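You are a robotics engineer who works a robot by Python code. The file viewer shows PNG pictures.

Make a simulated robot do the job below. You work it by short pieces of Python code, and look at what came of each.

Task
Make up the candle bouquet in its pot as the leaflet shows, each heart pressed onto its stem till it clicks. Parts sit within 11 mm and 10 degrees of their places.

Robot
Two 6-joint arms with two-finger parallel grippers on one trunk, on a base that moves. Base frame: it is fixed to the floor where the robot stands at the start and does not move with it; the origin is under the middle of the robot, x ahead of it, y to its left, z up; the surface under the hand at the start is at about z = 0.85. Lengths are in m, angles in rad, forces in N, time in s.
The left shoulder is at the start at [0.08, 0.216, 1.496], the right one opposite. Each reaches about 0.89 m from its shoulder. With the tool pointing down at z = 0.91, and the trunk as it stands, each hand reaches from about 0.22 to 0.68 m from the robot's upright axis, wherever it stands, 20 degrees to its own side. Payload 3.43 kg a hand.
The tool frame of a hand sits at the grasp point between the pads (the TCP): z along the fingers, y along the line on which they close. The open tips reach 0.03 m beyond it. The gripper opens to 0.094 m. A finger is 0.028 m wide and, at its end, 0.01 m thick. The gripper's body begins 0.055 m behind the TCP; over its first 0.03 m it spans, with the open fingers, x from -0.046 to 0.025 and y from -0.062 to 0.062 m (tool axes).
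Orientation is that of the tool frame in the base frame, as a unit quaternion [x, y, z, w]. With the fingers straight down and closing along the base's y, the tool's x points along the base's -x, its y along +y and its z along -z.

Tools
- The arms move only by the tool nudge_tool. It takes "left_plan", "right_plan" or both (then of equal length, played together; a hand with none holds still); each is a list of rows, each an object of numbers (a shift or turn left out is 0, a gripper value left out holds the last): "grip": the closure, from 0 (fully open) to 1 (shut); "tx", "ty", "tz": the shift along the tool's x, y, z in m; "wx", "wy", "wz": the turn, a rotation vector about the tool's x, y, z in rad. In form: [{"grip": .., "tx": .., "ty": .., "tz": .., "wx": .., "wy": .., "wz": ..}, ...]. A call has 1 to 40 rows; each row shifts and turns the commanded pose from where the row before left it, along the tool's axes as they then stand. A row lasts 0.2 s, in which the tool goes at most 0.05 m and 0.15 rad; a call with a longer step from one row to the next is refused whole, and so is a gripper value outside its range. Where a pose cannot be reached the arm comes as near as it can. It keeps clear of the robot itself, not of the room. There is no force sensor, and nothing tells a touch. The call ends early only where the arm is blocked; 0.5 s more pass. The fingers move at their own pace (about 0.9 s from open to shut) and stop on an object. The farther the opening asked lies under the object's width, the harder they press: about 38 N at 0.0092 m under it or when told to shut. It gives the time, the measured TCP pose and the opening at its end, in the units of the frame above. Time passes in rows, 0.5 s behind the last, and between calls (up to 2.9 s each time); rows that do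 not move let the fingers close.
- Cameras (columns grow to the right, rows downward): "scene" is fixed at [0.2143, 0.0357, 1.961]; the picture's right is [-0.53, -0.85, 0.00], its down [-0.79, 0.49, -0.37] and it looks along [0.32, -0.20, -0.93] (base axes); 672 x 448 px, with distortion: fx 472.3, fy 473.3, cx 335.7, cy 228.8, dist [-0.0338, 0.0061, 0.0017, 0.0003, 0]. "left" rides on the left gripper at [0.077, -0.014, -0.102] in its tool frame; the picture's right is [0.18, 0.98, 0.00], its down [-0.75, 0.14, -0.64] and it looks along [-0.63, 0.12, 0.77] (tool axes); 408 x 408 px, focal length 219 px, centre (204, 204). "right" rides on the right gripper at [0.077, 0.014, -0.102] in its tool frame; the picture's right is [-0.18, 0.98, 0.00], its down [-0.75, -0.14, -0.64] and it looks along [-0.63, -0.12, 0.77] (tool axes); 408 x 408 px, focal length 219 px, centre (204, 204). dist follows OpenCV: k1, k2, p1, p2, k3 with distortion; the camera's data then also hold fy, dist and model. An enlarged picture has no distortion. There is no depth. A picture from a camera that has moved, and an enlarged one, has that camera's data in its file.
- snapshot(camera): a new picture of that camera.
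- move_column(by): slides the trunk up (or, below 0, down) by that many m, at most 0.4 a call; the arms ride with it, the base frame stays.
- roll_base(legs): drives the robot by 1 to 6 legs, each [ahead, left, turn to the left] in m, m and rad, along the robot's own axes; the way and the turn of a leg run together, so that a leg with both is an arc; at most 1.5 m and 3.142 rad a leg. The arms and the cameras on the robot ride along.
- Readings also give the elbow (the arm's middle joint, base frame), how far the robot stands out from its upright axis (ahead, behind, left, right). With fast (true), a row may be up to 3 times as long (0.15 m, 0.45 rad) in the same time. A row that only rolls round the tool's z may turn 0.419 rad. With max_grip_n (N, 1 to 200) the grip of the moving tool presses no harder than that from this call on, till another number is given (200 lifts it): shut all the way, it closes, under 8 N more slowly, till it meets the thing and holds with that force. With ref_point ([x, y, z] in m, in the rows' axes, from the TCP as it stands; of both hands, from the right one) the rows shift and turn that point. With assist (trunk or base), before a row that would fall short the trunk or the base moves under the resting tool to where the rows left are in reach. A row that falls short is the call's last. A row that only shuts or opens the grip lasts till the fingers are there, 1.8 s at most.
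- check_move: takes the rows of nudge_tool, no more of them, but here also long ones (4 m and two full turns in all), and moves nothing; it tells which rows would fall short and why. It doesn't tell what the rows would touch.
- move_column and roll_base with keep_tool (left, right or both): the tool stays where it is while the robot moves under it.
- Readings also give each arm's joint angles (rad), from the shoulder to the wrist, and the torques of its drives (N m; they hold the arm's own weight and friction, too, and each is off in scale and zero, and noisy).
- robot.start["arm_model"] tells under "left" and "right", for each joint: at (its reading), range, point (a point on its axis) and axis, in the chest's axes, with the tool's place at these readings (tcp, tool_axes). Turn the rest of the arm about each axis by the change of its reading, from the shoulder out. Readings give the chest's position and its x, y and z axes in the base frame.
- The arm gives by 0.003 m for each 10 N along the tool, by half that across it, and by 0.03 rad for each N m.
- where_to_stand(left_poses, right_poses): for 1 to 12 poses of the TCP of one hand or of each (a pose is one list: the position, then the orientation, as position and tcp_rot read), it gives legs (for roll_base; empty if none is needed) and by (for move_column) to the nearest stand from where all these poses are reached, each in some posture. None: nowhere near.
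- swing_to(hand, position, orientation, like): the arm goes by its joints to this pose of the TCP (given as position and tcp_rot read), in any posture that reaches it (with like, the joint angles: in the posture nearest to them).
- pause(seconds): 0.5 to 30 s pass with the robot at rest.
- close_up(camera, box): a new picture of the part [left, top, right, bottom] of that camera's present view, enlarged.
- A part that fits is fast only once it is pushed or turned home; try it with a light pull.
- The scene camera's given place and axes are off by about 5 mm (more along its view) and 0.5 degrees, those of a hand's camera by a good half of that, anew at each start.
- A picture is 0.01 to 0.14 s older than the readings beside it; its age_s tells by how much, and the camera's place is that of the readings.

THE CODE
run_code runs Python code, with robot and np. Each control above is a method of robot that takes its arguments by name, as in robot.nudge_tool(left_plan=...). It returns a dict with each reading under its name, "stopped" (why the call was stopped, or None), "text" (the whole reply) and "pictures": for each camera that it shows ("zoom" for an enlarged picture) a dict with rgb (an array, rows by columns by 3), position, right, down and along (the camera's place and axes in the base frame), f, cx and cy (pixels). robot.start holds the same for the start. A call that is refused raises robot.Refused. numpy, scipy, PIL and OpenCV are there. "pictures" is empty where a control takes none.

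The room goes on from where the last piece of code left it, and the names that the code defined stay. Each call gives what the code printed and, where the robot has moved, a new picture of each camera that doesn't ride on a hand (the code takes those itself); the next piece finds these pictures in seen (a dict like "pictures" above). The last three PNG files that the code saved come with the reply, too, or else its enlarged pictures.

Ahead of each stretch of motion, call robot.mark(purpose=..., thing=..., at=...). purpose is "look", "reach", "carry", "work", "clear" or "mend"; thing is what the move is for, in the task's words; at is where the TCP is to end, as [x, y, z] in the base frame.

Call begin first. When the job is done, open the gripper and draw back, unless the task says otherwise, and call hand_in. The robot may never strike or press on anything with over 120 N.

Request:
begin()

```text
The code runs in /workdir/runs/start0.
time_s: 0.0
left_position: [0.6191, 0.1313, 1.1131]
left_tcp_rot: [0.0, 1.0, 0.0, 0.0]
left_grip_width: 0.0941
left_joint angles: [-0.154, 0.62, 0.0, 1.374, 0.0, -1.993, 0.154]
left_joint torques: [0.6, 19.2, -0.16, 7.21, -0.02, 0.01, 0.01]
left_elbow: [0.318, 0.1799, 1.2222]
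right_position: [0.4994, -0.397, 0.999]
right_tcp_rot: [0.0, 1.0, 0.0, -0.001]
right_grip_width: 0.0935
right_joint angles: [0.407, 0.295, 0.0, 1.534, 0.0, -1.829, -0.407]
right_joint torques: [-0.11, 14.0, -0.07, 6.87, -0.01, 0.01, -0.09]
right_elbow: [0.2103, -0.2725, 1.1608]
trunk travel left (down, up): [-0.827, 0.013]
robot x, y, heading: [0.0023, -0.0018, 0.002]
stands out: [0.665, 0.332, 0.304, 0.458]
chest position: [0.0003, 0.0002, 1.4945]
chest axes: [[1.0, 0.0, -0.0003], [0.0, 1.0, 0.0001], [0.0003, -0.0001, 1.0]]
at 0 s; pictures: scene
```

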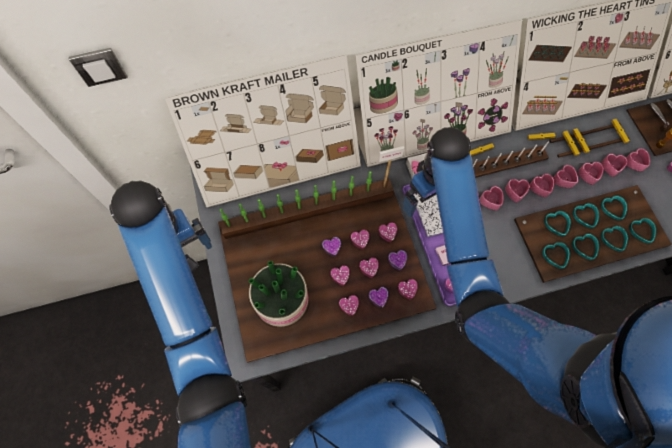

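```python
from PIL import Image
import cv2, json
print(robot.start.keys())
print({k:v for k,v in robot.start['pictures']['scene'].items() if k!='rgb'})
def save(p,name,scale=1):
    im=Image.fromarray(p['rgb'])
    if scale!=1: im=im.resize((int(im.width*scale),int(im.height*scale)),Image.LANCZOS)
    im.save(name)
r=robot.close_up(camera='scene',box=[350,20,530,170]); z1=r['pictures']['zoom']; print(r['text']); save(z1,'a.png')
print({k:v for k,v in z1.items() if k!='rgb'}, z1['rgb'].shape)
r=robot.close_up(camera='scene',box=[200,150,440,370]); z2=r['pictures']['zoom']; save(z2,'b.png')
print(robot.start['arm_model'])
```

```text
dict_keys(['stopped', 'text', 'time_s', 'left_position', 'left_tcp_rot', 'left_grip_width', 'left_joint angles', 'left_joint torques', 'left_elbow', 'right_position', 'right_tcp_rot', 'right_grip_width', 'right_joint angles', 'right_joint torques', 'right_elbow', 'trunk travel left (down, up)', 'robot x, y, heading', 'stands out', 'chest position', 'chest axes', 'pictures', 'arm_model'])
{'position': array([0.2143, 0.0357, 1.961 ]), 'right': array([-0.5253, -0.8509,  0.    ]), 'down': array([-0.7895,  0.4874, -0.3731]), 'along': array([ 0.3174, -0.196 , -0.9278]), 'f': 472.3, 'cx': 335.7, 'cy': 228.8, 'fy': 473.3, 'dist': array([-0.0338,  0.0061,  0.0017,  0.0003,  0.    ]), 'model': 'radial', 'age_s': 0.032}
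2.93 times; it has an f, cx and cy of its own
{'position': array([0.2143, 0.0357, 1.961 ]), 'right': array([-0.5253, -0.8509,  0.    ]), 'down': array([-0.7895,  0.4874, -0.3731]), 'along': array([ 0.3174, -0.196 , -0.9278]), 'f': 1385.9, 'cx': 26.1, 'cy': 620.4, 'age_s': 0.032} (448, 672, 3)
{'left': {'at': [-0.15341, 0.61959, 0.0, 1.37305, 0.0, -1.99264, 0.15341], 'range': [[-1.8675, 1.8675], [-1.15192, 2.16421], [0.0, 0.0], [0.03491, 2.56563], [-2.86234, 2.86234], [-2.00713, 2.00713], [-3.00197, 3.00197]], 'point': [[0.0796, 0.2157, 0.1021], [0.0796, 0.2157, 0.0002], [0.142, 0.2061, -0.0883], [0.3174, 0.1789, -0.2733], [0.424, 0.1624, -0.2654], [0.6187, 0.1323, -0.1769], [0.6187, 0.1323, -0.2469]], 'axis': [[-0.0003, 0.0001, 1.0], [-0.1529, -0.9882, 0.0], [0.0, 0.0, 0.0], [-0.1529, -0.9882, 0.0], [-0.9015, 0.1395, -0.4098], [-0.1529, -0.9882, 0.0], [-0.0004, 0.0, 1.0]], 'slides': [False, False, False, False, False, False, False], 'tcp': [0.6188, 0.1323, -0.3819], 'tool_axes': [[-1.0, 0.0, -0.0004], [0.0, 1.0, 0.0], [0.0004, 0.0, -1.0]]}, 'right': {'at': [0.40614, 0.29461, 0.0, 1.53484, -0.00017, -1.82945, -0.40614], 'range': [[-1.8675, 1.8675], [-1.15192, 2.16421], [0.0, 0.0], [0.03491, 2.56563], [-2.86234, 2.86234], [-2.00713, 2.00713], [-3.00197, 3.00197]], 'point': [[0.0796, -0.2155, 0.1021], [0.0796, -0.2155, 0.0002], [0.1086, -0.228, -0.1038], [0.2089, -0.2711, -0.3358], [0.3078, -0.3137, -0.3455], [0.4996, -0.3962, -0.2903], [0.4996, -0.3962, -0.3603]], 'axis': [[0.0003, -0.0001, -1.0], [-0.3951, -0.9186, -0.0001], [0.0, 0.0, 0.0], [-0.3951, -0.9186, -0.0001], [0.888, -0.382, 0.256], [-0.3951, -0.9186, 0.0], [0.0002, -0.0001, -1.0]], 'slides': [False, False, False, False, False, False, False], 'tcp': [0.4996, -0.3962, -0.4953], 'tool_axes': [[-1.0, 0.0001, -0.0002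], [0.0001, 1.0, -0.0001], [0.0002, -0.0001, -1.0]]}}
at 0 s; pictures: a.png, b.png
```

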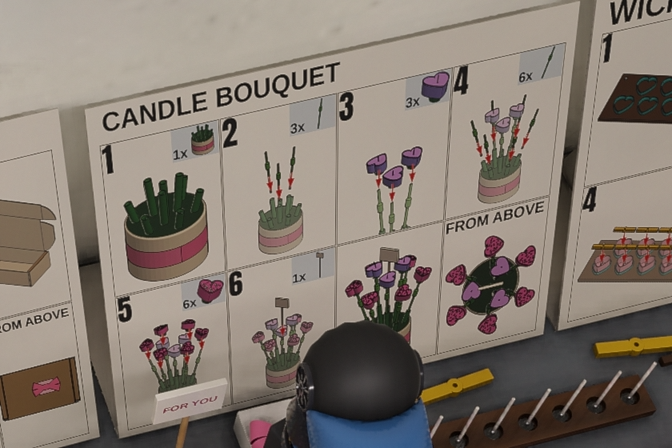

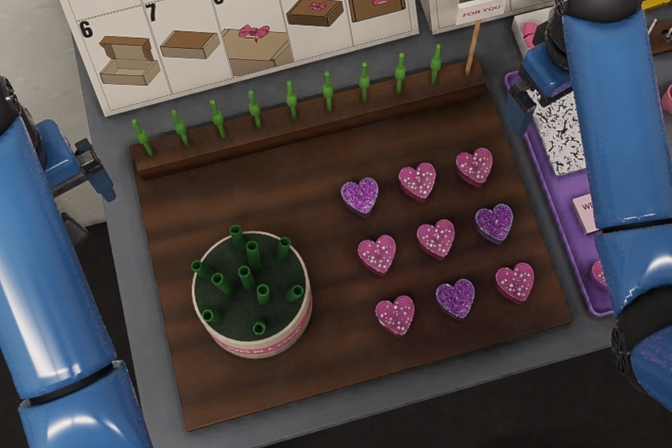

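```python
def zoom(cam,box,name,scale=1):
    r=robot.close_up(camera=cam,box=box); p=r['pictures']['zoom']; save(p,name,scale); return p
zA=zoom('scene',[355,50,445,110],'a.png',2)
zB=zoom('scene',[435,35,525,95],'b.png',2)
zC=zoom('scene',[435,85,525,145],'c.png',2)
```

```text
at 0 s; pictures: a.png, b.png, c.png
```

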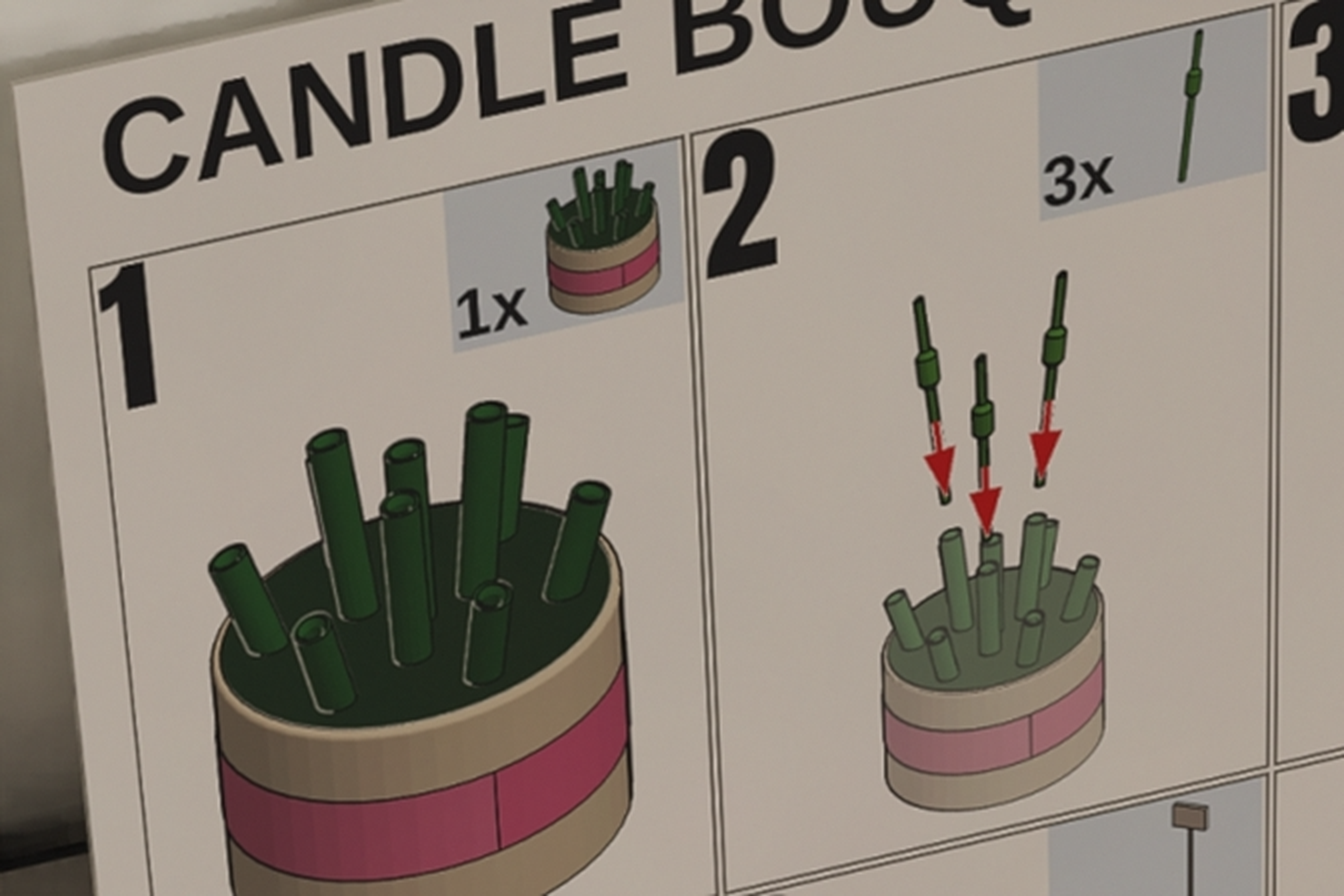

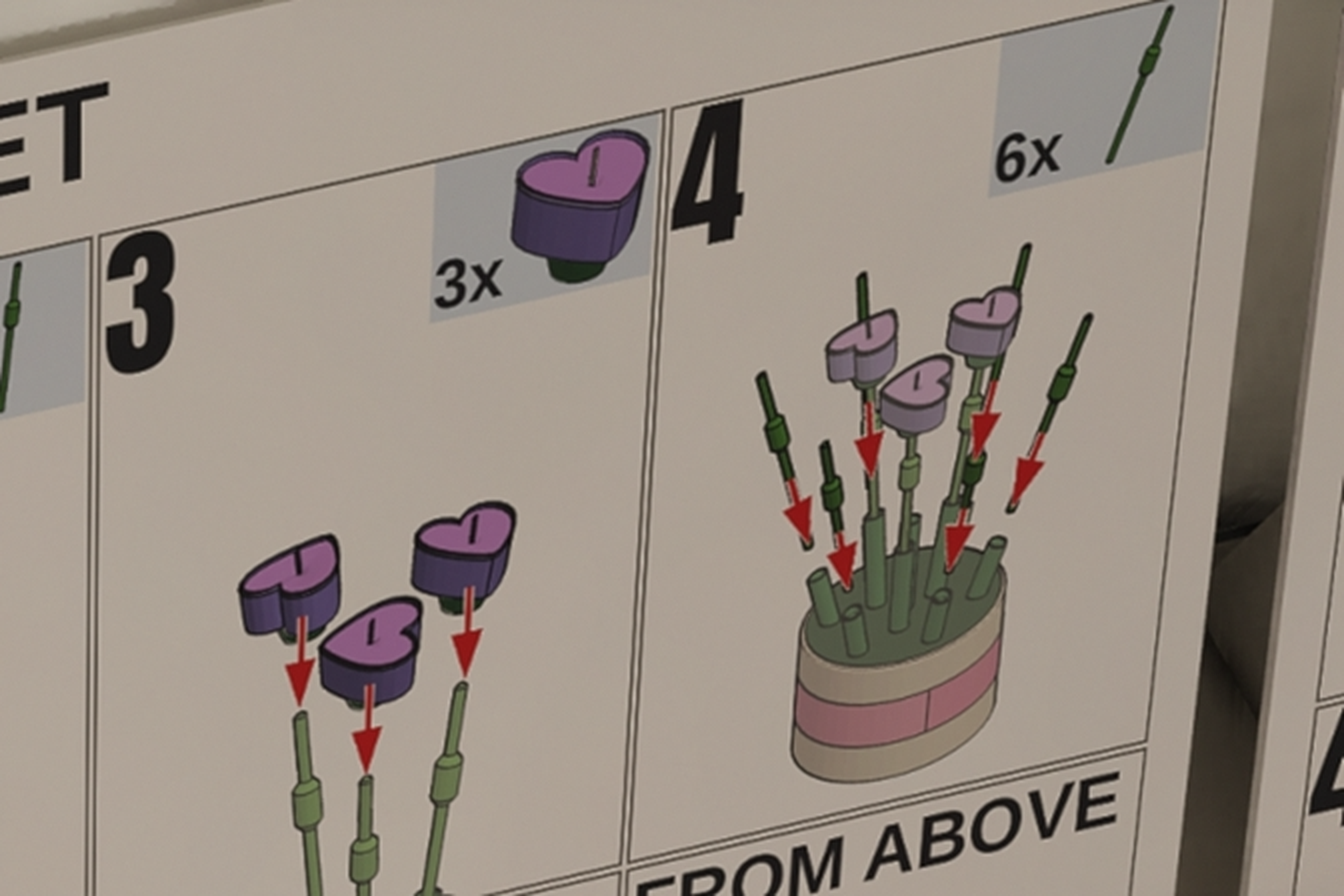

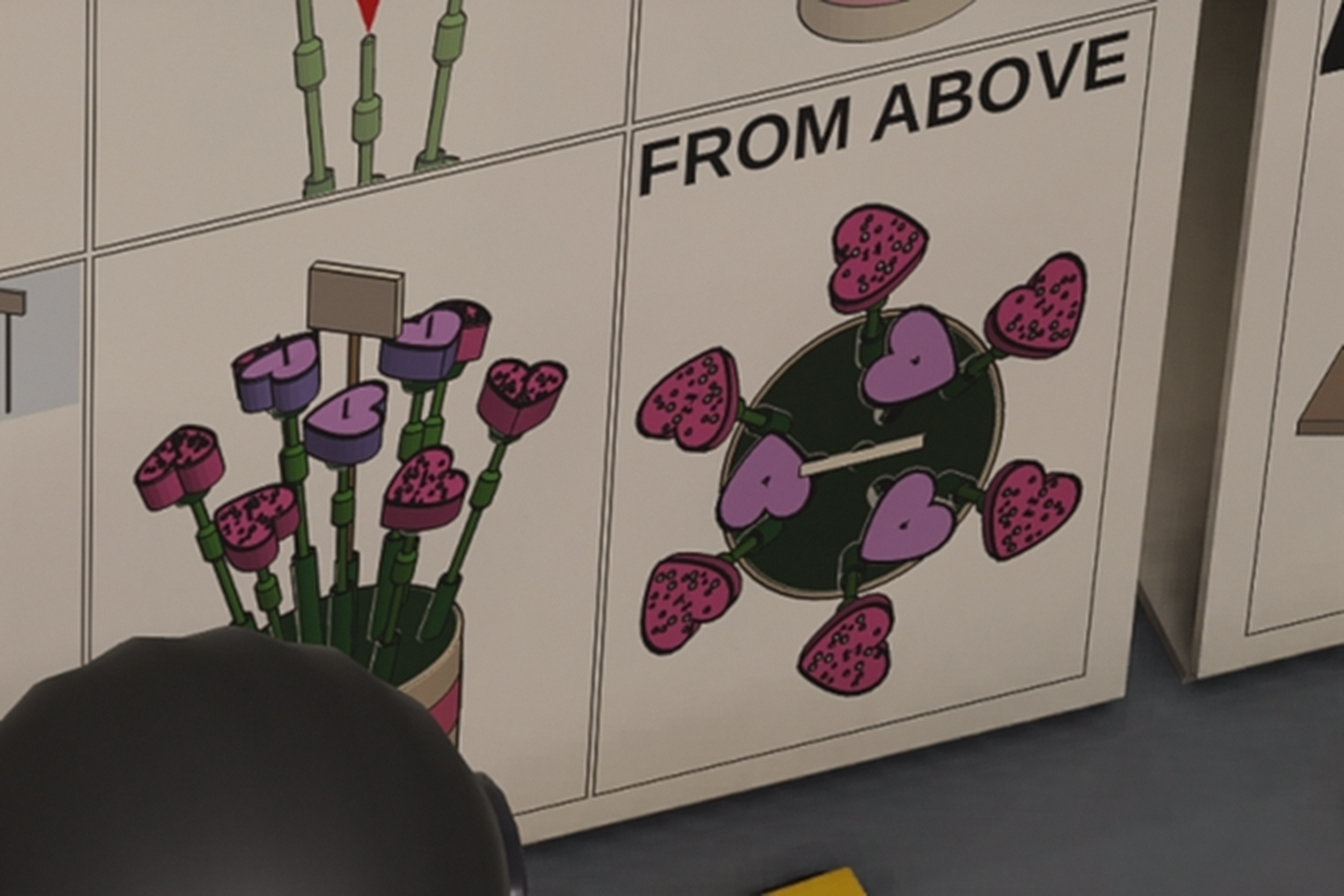

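```python
zD=zoom('scene',[358,102,448,162],'a.png',2)
zE=zoom('scene',[225,255,333,327],'b.png',2)
zF=zoom('scene',[210,170,318,242],'c.png',2)
```

```text
at 0 s; pictures: a.png, b.png, c.png
```

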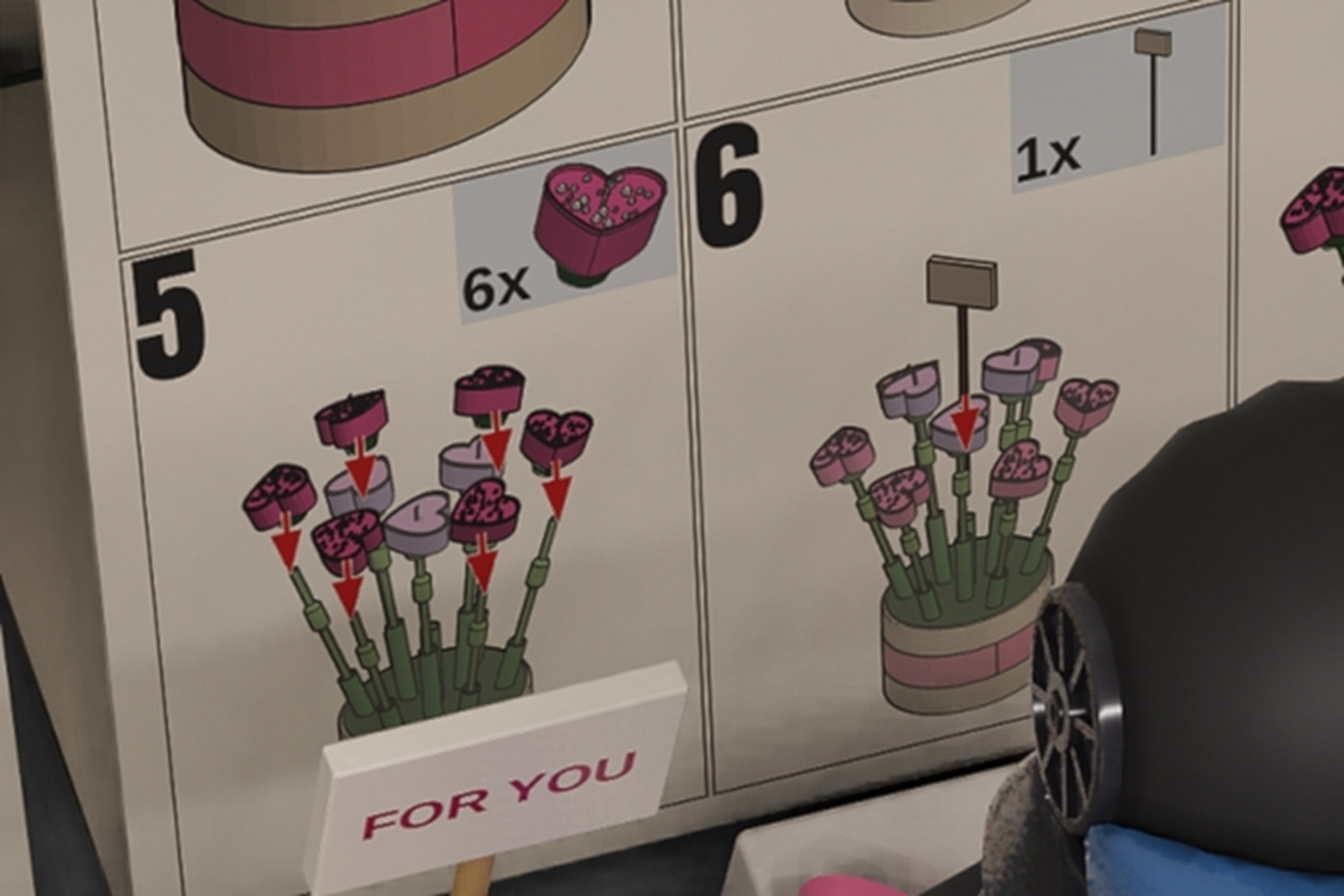

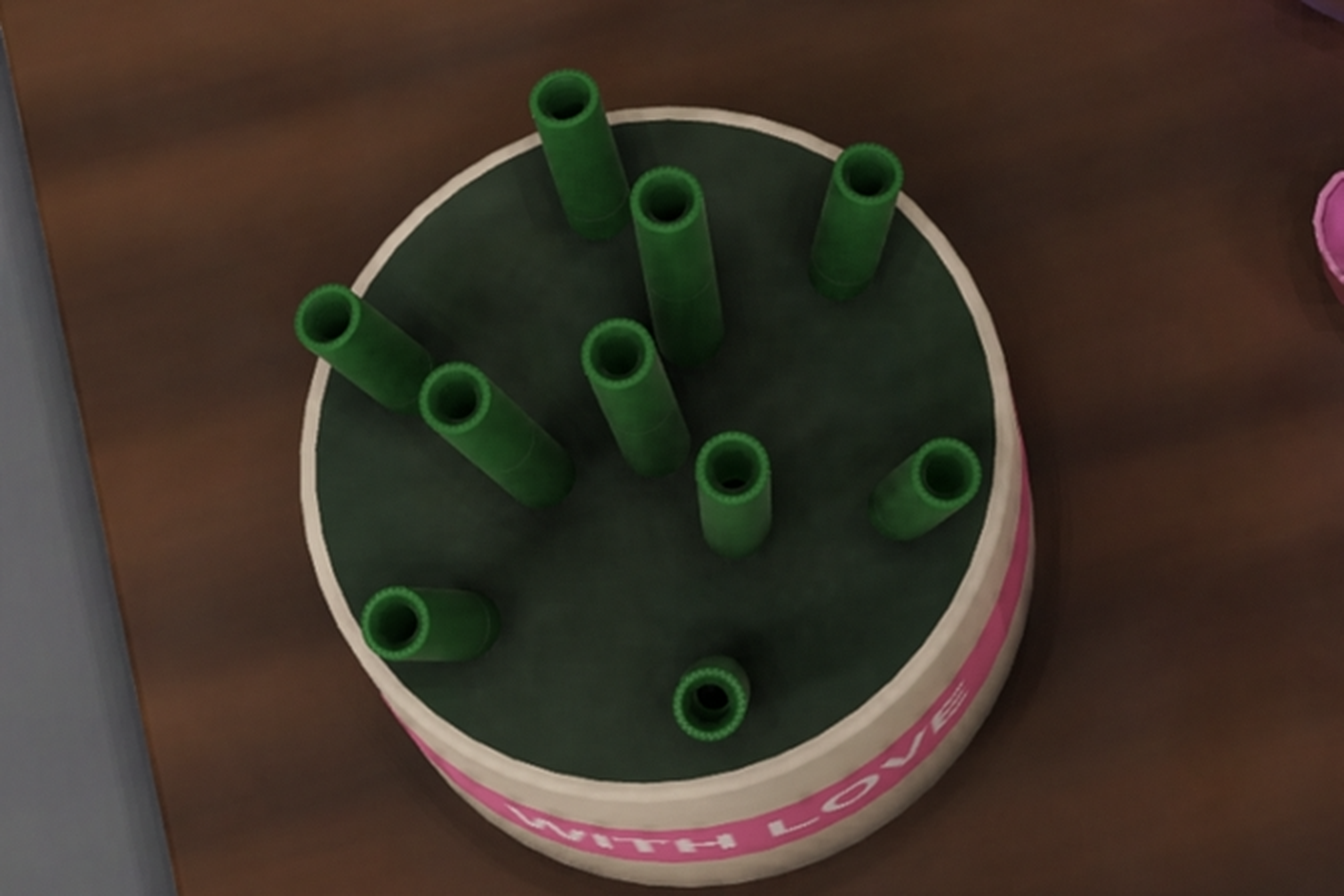

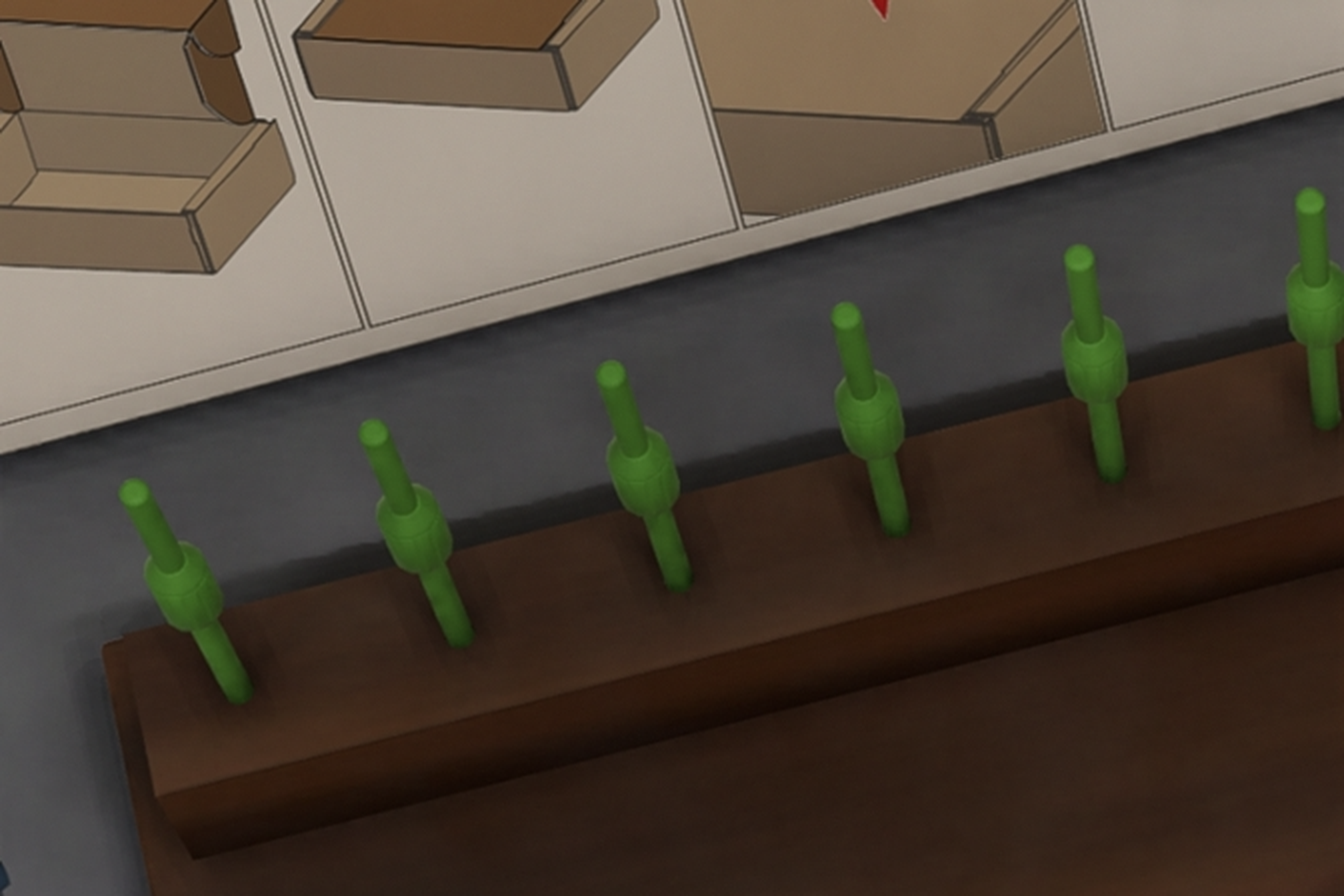

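```python
L0=robot.snapshot(camera='left')['pictures']['left']; R0=robot.snapshot(camera='right')['pictures']['right']
save(L0,'a.png',2); save(R0,'b.png',2)
for p in (L0,R0): print({k:v for k,v in p.items() if k!='rgb'})
zG=zoom('scene',[312,215,432,320],'c.png',2)
```

```text
{'position': array([0.541 , 0.1191, 1.2157]), 'right': array([-0.1834,  0.983 , -0.0013]), 'down': array([0.7544, 0.1416, 0.641 ]), 'along': array([ 0.6303,  0.1166, -0.7676]), 'f': 218.6, 'cx': 204.0, 'cy': 204.0, 'age_s': 0.03}
{'position': array([ 0.4238, -0.3821,  1.1024]), 'right': array([1.839e-01, 9.830e-01, 3.000e-04]), 'down': array([ 0.7531, -0.1411,  0.6425]), 'along': array([ 0.6317, -0.118 , -0.7662]), 'f': 218.6, 'cx': 204.0, 'cy': 204.0, 'age_s': 0.044}
at 0 s; pictures: a.png, b.png, c.png
```

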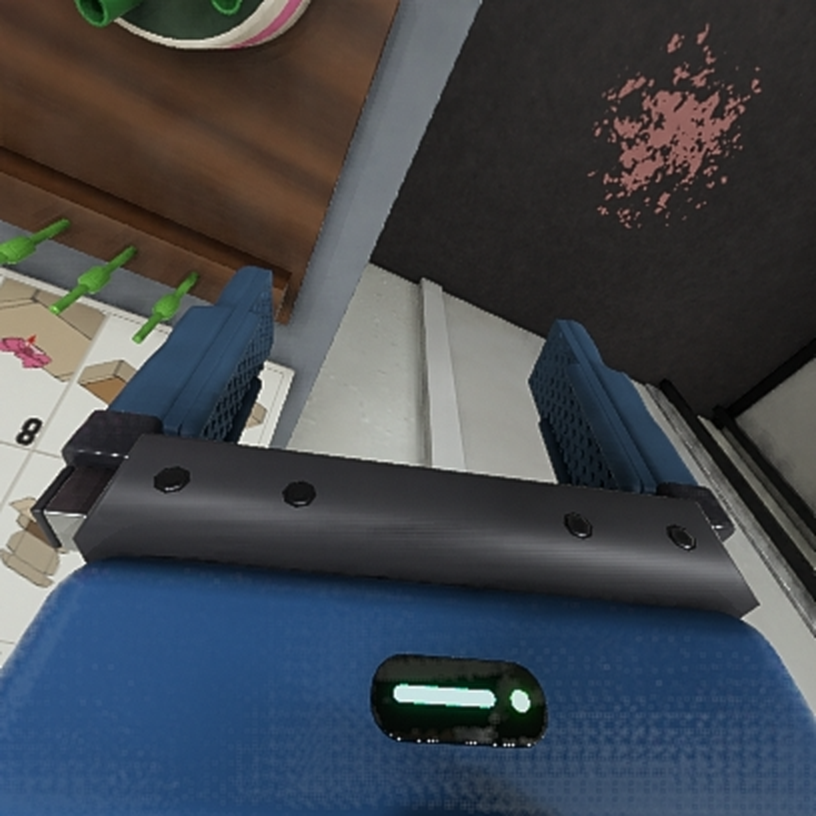

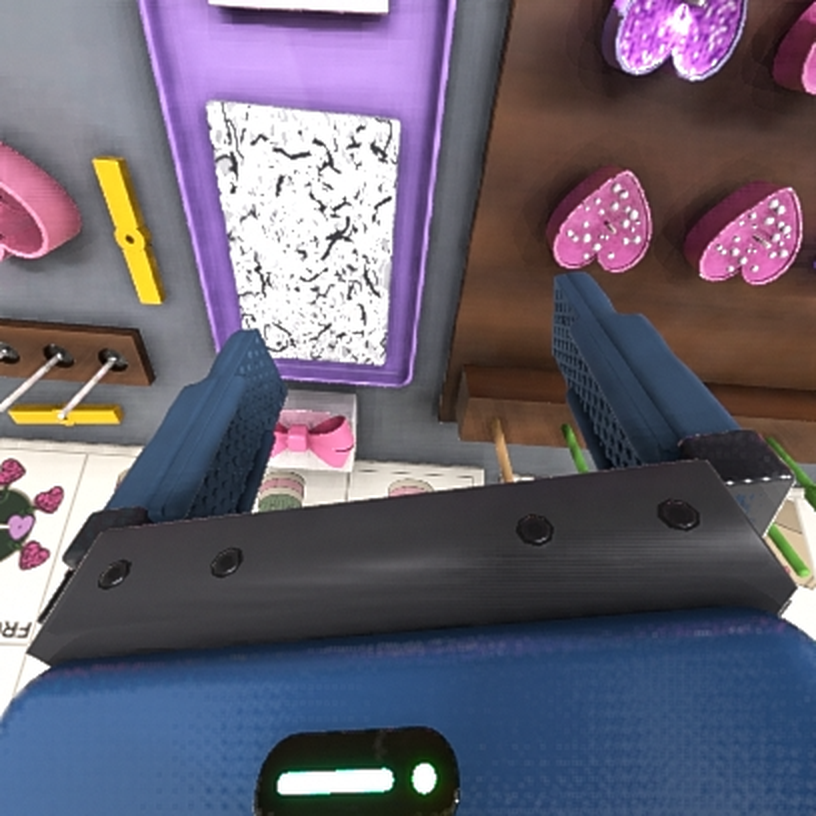

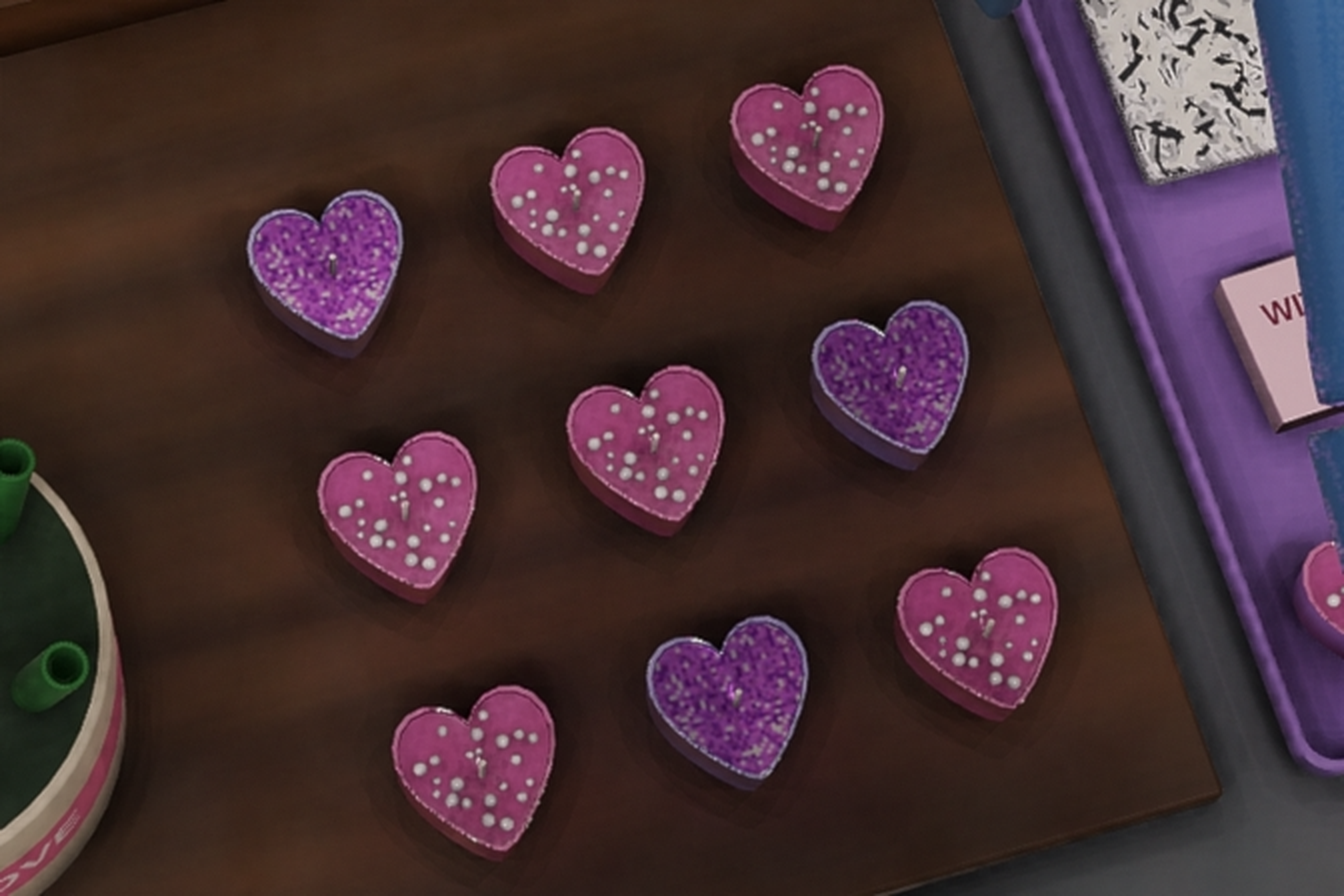

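```python
from scipy.spatial.transform import Rotation as Rot
from scipy.optimize import least_squares
def ray(p,u,v):
    x=(u-p['cx'])/p['f']; y=(v-p['cy'])/p.get('fy',p['f'])
    if 'dist' in p:
        x,y=cv2.undistortPoints(np.array([[[x,y]]],float),np.eye(3),np.array(p['dist']))[0,0]
    d=np.array(p['along'])+x*np.array(p['right'])+y*np.array(p['down']); return d/np.linalg.norm(d)
def onz(p,u,v,z):
    d=ray(p,u,v); o=np.array(p['position']); return o+d*(z-o[2])/d[2]
def proj(p,X):
    X=np.asarray(X,float)-p['position']; z=X@p['along']
    return np.stack([p['cx']+p['f']*(X@p['right'])/z,p['cy']+p.get('fy',p['f'])*(X@p['down'])/z],-1)
def tri(obs):
    A=np.zeros((3,3));b=np.zeros(3)
    for p,u,v in obs:
        d=ray(p,u,v);M=np.eye(3)-np.outer(d,d);A+=M;b+=M@p['position']
    X=np.linalg.solve(A,b)
    return X,[np.linalg.norm(np.cross(X-p['position'],ray(p,u,v))) for p,u,v in obs]
np.set_printoptions(precision=4,suppress=True,linewidth=160)
# stem tips left camera vs scene
for (a,b) in [((133,492),(136,338)),((373,432),(54,308))]:
    print('tip',tri([(zF,a[0]/2,a[1]/2),(L0,b[0]/2,b[1]/2)]))
for (a,b) in [((238,695),(194,275)),((460,640),(133,250)),((678,583),(65,223))]:
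    print('base',tri([(zF,a[0]/2,a[1]/2),(L0,b[0]/2,b[1]/2)]))
for (a,b) in [((803,97),(597,257)),((562,158),(740,270)),((884,333),(673,66))]:
    print('notch',tri([(zG,a[0]/2,a[1]/2),(R0,b[0]/2,b[1]/2)]))
print('tube',tri([(zE,328/2,320/2),(L0,93/2,8/2)]),tri([(zE,565/2,100/2),(L0,93/2,8/2)]))
# rectify
src=np.float32([[632,131],[1155,8],[1085,675],[594,796]])/2
W,H=900,1200
M=cv2.getPerspectiveTransform(src,np.float32([[0,0],[W,0],[W,H],[0,H]]))
top=cv2.warpPerspective(zC['rgb'],M,(W,H),flags=cv2.INTER_CUBIC); Image.fromarray(top).save('a.png')
```

```text
tip (array([0.6732, 0.0237, 1.0551]), [np.float64(0.014516394447303491), np.float64(0.014516394447303191)])
tip (array([ 0.6679, -0.0146,  1.0468]), [np.float64(0.012574809847251175), np.float64(0.012574809847251185)])
base (array([0.6597, 0.0284, 1.0042]), [np.float64(0.009732669016535833), np.float64(0.00973266901653577)])
base (array([ 0.6589, -0.01  ,  0.9857]), [np.float64(0.00810248631434475), np.float64(0.00810248631434472)])
base (array([ 0.6547, -0.0496,  0.9739]), [np.float64(0.007034753714955601), np.float64(0.007034753714955709)])
notch (array([ 0.522 , -0.3037,  0.885 ]), [np.float64(0.0009981501998908872), np.float64(0.0009981501998909158)])
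notch (array([ 0.5411, -0.2334,  0.8884]), [np.float64(0.0005326316971905912), np.float64(0.0005326316971906521)])
notch (array([ 0.4496, -0.2821,  0.8865]), [np.float64(0.00042169258499717623), np.float64(0.0004216925849974175)])
tube (array([0.5362, 0.038 , 1.0457]), [np.float64(0.015979147744508343), np.float64(0.01597914774450844)]) (array([ 0.555 , -0.0075,  0.9803]), [np.float64(0.0016728620509497058), np.float64(0.0016728620509499422)])
at 0 s; pictures: a.png
```

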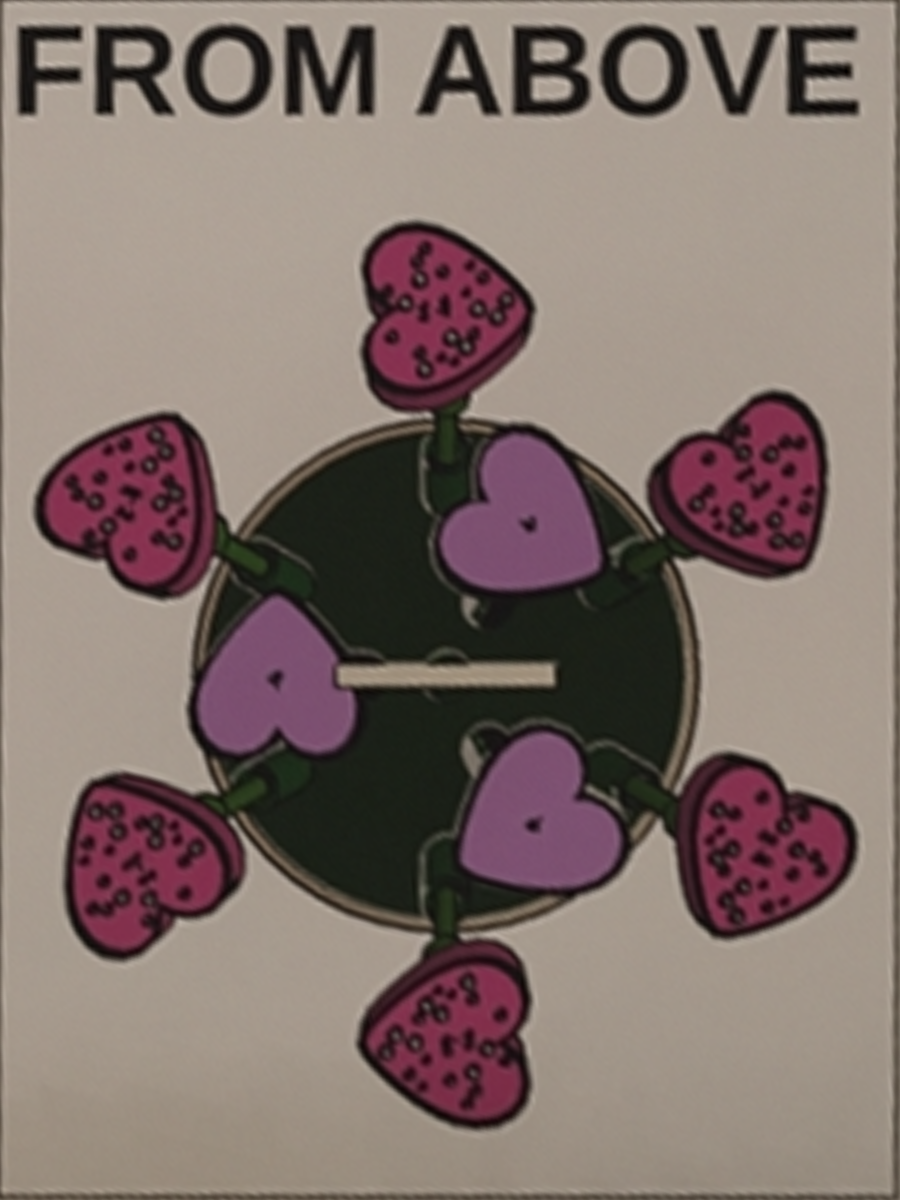

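```python
tipsF=[(133,492),(373,432),(611,374),(846,315),(1079,258),(1310,201)]
baseF=[(238,695),(460,640),(678,583),(896,528),(1112,473),(1327,421)]
for k in range(3):
  print(k)
  for (a,b) in zip(tipsF[k:],[(136,338),(54,308)]):
    print('tip',tri([(zF,a[0]/2,a[1]/2),(L0,b[0]/2,b[1]/2)]))
  for (a,b) in zip(baseF[k:],[(194,275),(133,250),(65,223)]):
    print('base',tri([(zF,a[0]/2,a[1]/2),(L0,b[0]/2,b[1]/2)]))
zl1=zoom('left',[0,90,130,220],'a.png',2)
zl2=zoom('left',[20,0,170,100],'b.png',2)
zH=zoom('scene',[320,135,428,207],'c.png',2)
print(zl1['rgb'].shape,zl2['rgb'].shape)
```

```text
0
tip (array([0.6732, 0.0237, 1.0551]), [np.float64(0.014516394447303491), np.float64(0.014516394447303191)])
tip (array([ 0.6679, -0.0146,  1.0468]), [np.float64(0.012574809847251175), np.float64(0.012574809847251185)])
base (array([0.6597, 0.0284, 1.0042]), [np.float64(0.009732669016535833), np.float64(0.00973266901653577)])
base (array([ 0.6589, -0.01  ,  0.9857]), [np.float64(0.00810248631434475), np.float64(0.00810248631434472)])
base (array([ 0.6547, -0.0496,  0.9739]), [np.float64(0.007034753714955601), np.float64(0.007034753714955709)])
1
tip (array([ 0.7087, -0.0167,  0.9873]), [np.float64(0.003314487537342461), np.float64(0.0033144875373425273)])
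tip (array([ 0.6959, -0.0588,  0.9879]), [np.float64(0.0031533857576002684), np.float64(0.003153385757599924)])
base (array([ 0.7042, -0.0142,  0.9014]), [np.float64(0.0026166739164429982), np.float64(0.0026166739164428182)])
base (array([ 0.6935, -0.0564,  0.8995]), [np.float64(0.0024388282135552075), np.float64(0.0024388282135551958)])
base (array([ 0.6815, -0.0987,  0.9002]), [np.float64(0.0019718138710516095), np.float64(0.001971813871051514)])
2
tip (array([ 0.7466, -0.0621,  0.9137]), [np.float64(0.009870165699139547), np.float64(0.00987016569913963)])
tip (array([ 0.7267, -0.1085,  0.9231]), [np.float64(0.0074593489834958344), np.float64(0.007459348983495755)])
base (array([ 0.7577, -0.0663,  0.7779]), [np.float64(0.005874637176195828), np.float64(0.005874637176195661)])
base (array([ 0.734 , -0.1117,  0.7976]), [np.float64(0.004589160886783614), np.float64(0.004589160886783332)])
base (array([ 0.7123, -0.1555,  0.8153]), [np.float64(0.0038724000182851913), np.float64(0.0038724000182850074)])
(408, 408, 3) (408, 408, 3)
at 0 s; pictures: a.png, b.png, c.png
```

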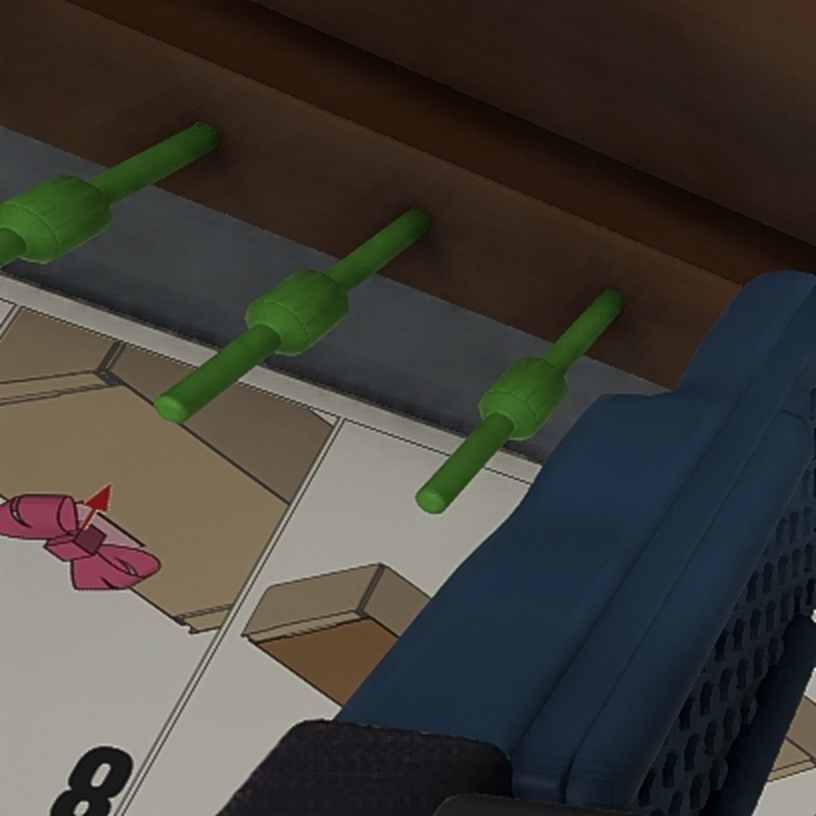

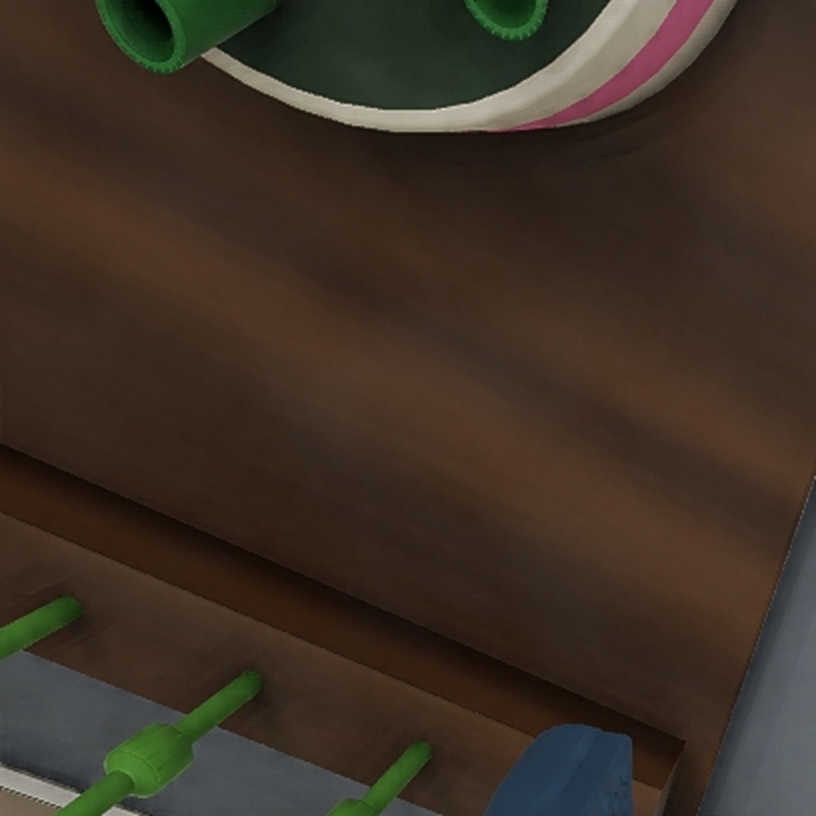

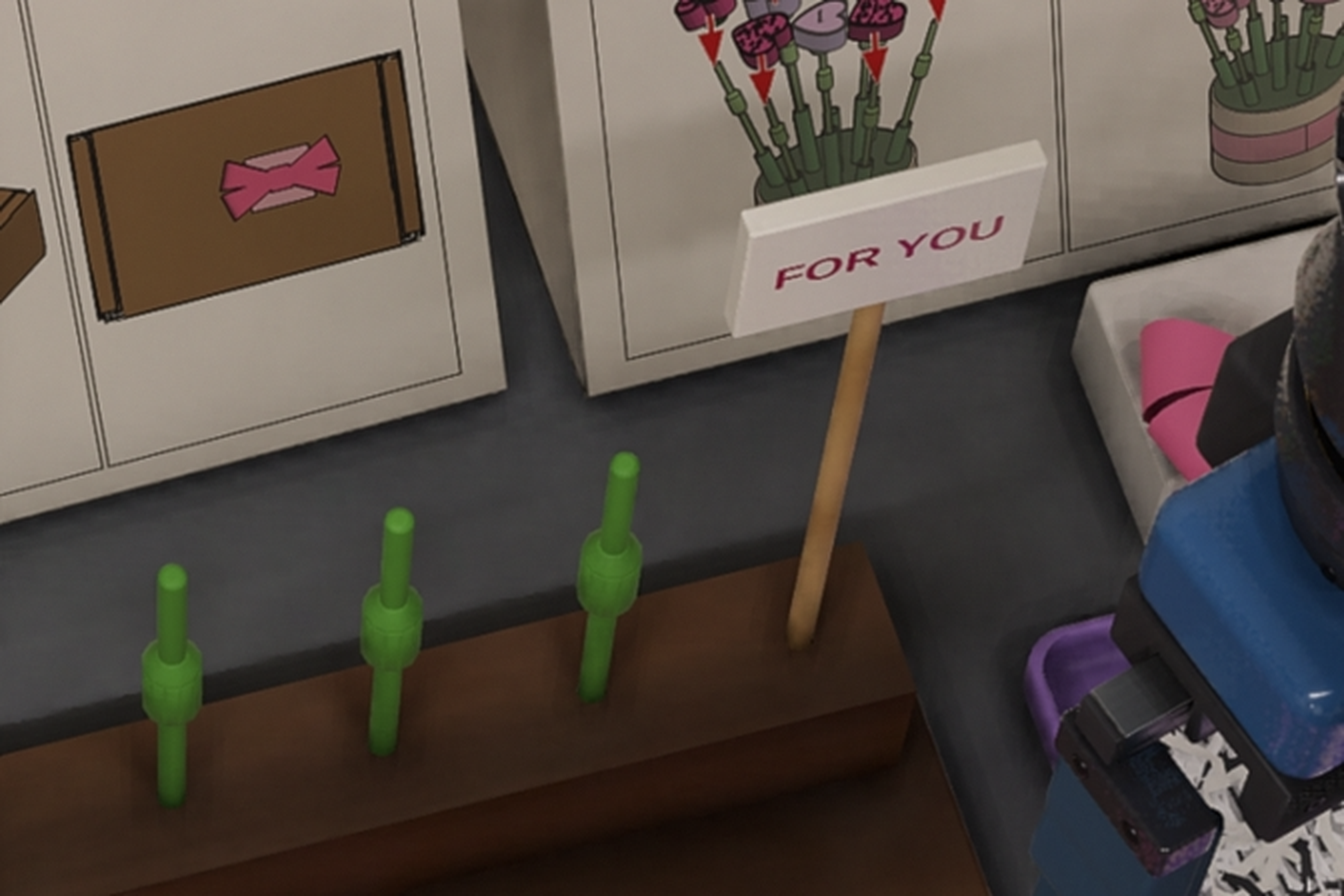

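```python
names=['C','I180','I60','I300','O90','O30','O330','O270','O210','O150']
angs=dict(C=0,I180=180,I60=60,I300=300,O90=90,O30=30,O330=330,O270=270,O210=210,O150=150)
topE=np.array([(618,352),(455,398),(666,199),(733,468),(565,100),(869,175),(947,471),(710,706),(396,624),(328,319)])/2
basE=np.array([(660,450),(543,478),(692,335),(736,527),(599,213),(841,272),(901,512),(716,683),(468,624),(405,383)])/2
def potpts(q):
    x,y,yaw,zf,rib,rob,rit,zit,rot,zct=q; zot=0.980
    T=[];B=[]
    for n in names:
        a=yaw+np.radians(angs[n]); e=np.array([np.cos(a),np.sin(a),0]); c=np.array([x,y,0])
        rb,rt,zt={'C':(0,0,zct),'I':(rib,rit,zit),'O':(rob,rot,zot)}[n[0]]
        T.append(c+e*rt+[0,0,zt]);B.append(c+e*rb+[0,0,zf])
    return np.array(T),np.array(B)
def res(q):
    T,B=potpts(q); return np.r_[(proj(zE,T)-topE).ravel(),0.5*(proj(zE,B)-basE).ravel()]
s=least_squares(res,[0.5,0,np.radians(-105),0.94,0.02,0.04,0.03,1.0,0.055,0.99]); q0=s.x
print(q0,np.degrees(q0[2]),np.abs(s.fun).max())
print('tilt in',np.degrees(np.arctan2(q0[6]-q0[4],q0[7]-q0[3])),'out',np.degrees(np.arctan2(q0[8]-q0[5],0.98-q0[3])))
for u,v in [(316,450),(997,420),(670,121),(650,782)]: 
    P=onz(zE,u/2,v/2,q0[3]); print(P,np.hypot(*(P[:2]-q0[:2])))
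print('mm/px',np.linalg.norm(potpts(q0)[0][0]-zE['position'])/zE['f']*1000/2)
tipsH=[(172,577),(399,520),(624,464)]; baseH=[(172,798),(383,747),(593,692)]
stem0=[onz(zF,u/2,v/2,0.987) for u,v in tipsF]+[onz(zH,u/2,v/2,0.987) for u,v in tipsH]
stemb=[onz(zF,u/2,v/2,0.90) for u,v in baseF]+[onz(zH,u/2,v/2,0.90) for u,v in baseH]
print(np.c_[stem0,stemb])
cb=onz(zH,801/2,640/2,0.90); print('card base',cb)
for z in np.arange(1.0,1.14,0.02): print(z,proj(zH,[cb[0],cb[1],z])*2)
notchG=[(320,222),(562,158),(803,97),(391,463),(640,398),(884,333),(468,718),(721,650),(971,581)]
tipG=[(360,341),(603,277),(846,214),(433,591),(684,522),(927,455),(511,848),(765,779),(1015,706)]
for n,t in zip(notchG,tipG):
    N=onz(zG,n[0]/2,n[1]/2,0.887);T=onz(zG,t[0]/2,t[1]/2,0.887);d=T-N
    print(N,T,np.linalg.norm(d),np.degrees(np.arctan2(d[1],d[0])))
print('width',np.linalg.norm(onz(zG,567/2,435/2,0.887)-onz(zG,724/2,405/2,0.887)))
for u,v in [(1220,795)]: print('board corner',onz(zG,u/2,v/2,0.86))
S0=robot.start['pictures']['scene']
for u,v in [(167,98),(207,207),(350,56),(366,166),(356,55),(521,20),(516,130),(232,379),(197,205),(660,283),(245,362)]: print((u,v),onz(S0,u,v,0.85),onz(S0,u,v,1.1))
```

```text
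[ 0.5035  0.0069 -1.8491  0.9462  0.0208  0.0451  0.0279  1.0068  0.0555  1.0079] -105.94843908746283 2.6285191402369037
tilt in 6.734018747052704 out 17.09952799947322
[0.5345 0.0589 0.9462] 0.060566476142799044
[ 0.4758 -0.0465  0.9462] 0.06015275153679397
[ 0.5549 -0.0241  0.9462] 0.060083366650946414
[0.4518 0.0372 0.9462] 0.05985105799897975
mm/px 0.1699920139242783
[[ 0.7246  0.0271  0.987   0.7202  0.0284  0.9   ]
 [ 0.7123 -0.0157  0.987   0.7077 -0.0141  0.9   ]
 [ 0.6998 -0.0583  0.987   0.696  -0.0564  0.9   ]
 [ 0.6876 -0.101   0.987   0.6837 -0.0988  0.9   ]
 [ 0.6752 -0.1434  0.987   0.6716 -0.1412  0.9   ]
 [ 0.6628 -0.1859  0.987   0.6589 -0.1835  0.9   ]
 [ 0.6506 -0.2285  0.987   0.6472 -0.2261  0.9   ]
 [ 0.6384 -0.271   0.987   0.6346 -0.2681  0.9   ]
 [ 0.6262 -0.3135  0.987   0.6227 -0.3107  0.9   ]]
card base [ 0.6104 -0.353   0.9   ]
1.0 [852.6597 395.8286]
1.02 [864.0017 341.8912]
1.04 [875.7422 286.059 ]
1.06 [887.9025 228.2303]
1.08 [900.5055 168.2961]
1.1 [913.5759 106.1394]
1.12 [927.1402  41.634 ]
[ 0.5607 -0.1645  0.887 ] [ 0.5244 -0.1555  0.887 ] 0.03740945633603181 165.99673248713387
[ 0.541  -0.2336  0.887 ] [ 0.5045 -0.2239  0.887 ] 0.037706542805219095 165.1320134973388
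[ 0.5204 -0.3027  0.887 ] [ 0.4842 -0.293   0.887 ] 0.03750021476430833 164.97657652365487
[ 0.4895 -0.144   0.887 ] [ 0.4524 -0.1345  0.887 ] 0.03829408571278048 165.6444304421872
[ 0.469  -0.2132  0.887 ] [ 0.4326 -0.2039  0.887 ] 0.03758319175986538 165.66897111835863
[ 0.4491 -0.282   0.887 ] [ 0.4133 -0.2719  0.887 ] 0.03717598674930432 164.25118633268247
[ 0.4174 -0.1238  0.887 ] [ 0.3815 -0.1147  0.887 ] 0.0370868081798287 165.81224710931465
[ 0.3971 -0.1925  0.887 ] [ 0.3613 -0.1829  0.887 ] 0.037116491719045006 165.00590028702123
[ 0.3773 -0.2616  0.887 ] [ 0.3423 -0.2518  0.887 ] 0.03630680383833161 164.22959080643005
width 0.044833946234421954
board corner [ 0.2954 -0.2927  0.86  ]
(167, 98) [1.1945 0.0013 0.85  ] [0.9739 0.009  1.1   ]
(207, 207) [0.8214 0.0528 0.85  ] [0.6848 0.0489 1.1   ]
(350, 56) [ 1.0454 -0.5277  0.85  ] [ 0.8584 -0.4009  1.1   ]
(366, 166) [ 0.7059 -0.3633  0.85  ] [ 0.5952 -0.2735  1.1   ]
(356, 55) [ 1.0392 -0.545   0.85  ] [ 0.8536 -0.4143  1.1   ]
(521, 20) [ 0.8888 -1.0624  0.85  ] [ 0.737  -0.8153  1.1   ]
(516, 130) [ 0.5828 -0.7827  0.85  ] [ 0.4999 -0.5985  1.1   ]
(232, 379) [0.4074 0.1915 0.85  ] [0.3639 0.1565 1.1   ]
(197, 205) [0.8403 0.0725 0.85  ] [0.6994 0.0642 1.1   ]
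(660, 283) [ 0.0546 -0.8026  0.85  ] [ 0.0905 -0.614   1.1   ]
(245, 362) [0.425  0.1491 0.85  ] [0.3776 0.1236 1.1   ]
at 0 s; pictures: none, as the robot has not moved
```

```python
zl=zoom('scene',[95,165,245,290],'a.png',2)
zr=zoom('scene',[385,115,505,235],'b.png',2)
def mosaic(cam,box=None,k=6):
    # tiles of enlarged pictures joined to one pinhole picture
    if cam=='scene': tw,th=672/k,448/k; box=box or [0,0,672,448]; Wf,Hf=672,448
    else: tw=th=408/k; box=box or [0,0,408,408]; Wf=Hf=408
    xs=np.arange(box[0],box[2]-1e-6,tw-2); ys=np.arange(box[1],box[3]-1e-6,th-2)
    xs=sorted(set(int(min(x,Wf-tw)) for x in xs)); ys=sorted(set(int(min(y,Hf-th)) for y in ys))
    tiles=[robot.close_up(camera=cam,box=[x,y,x+tw,y+th])['pictures']['zoom'] for y in ys for x in xs]
    return tiles
import time; t=time.time()
tl=mosaic('left',[100,100,230,166],6); print(time.time()-t)
for p in tl: print({k:v for k,v in p.items() if k!='rgb'})
```

```text
1.183119535446167
{'position': array([0.541 , 0.1191, 1.2157]), 'right': array([-0.1834,  0.983 , -0.0013]), 'down': array([0.7544, 0.1416, 0.641 ]), 'along': array([ 0.6303,  0.1166, -0.7676]), 'f': 1311.8, 'cx': 624.0, 'cy': 624.0, 'age_s': 0.03}
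{'position': array([0.541 , 0.1191, 1.2157]), 'right': array([-0.1834,  0.983 , -0.0013]), 'down': array([0.7544, 0.1416, 0.641 ]), 'along': array([ 0.6303,  0.1166, -0.7676]), 'f': 1311.8, 'cx': 228.0, 'cy': 624.0, 'age_s': 0.03}
at 0 s; pictures: a.png, b.png
```

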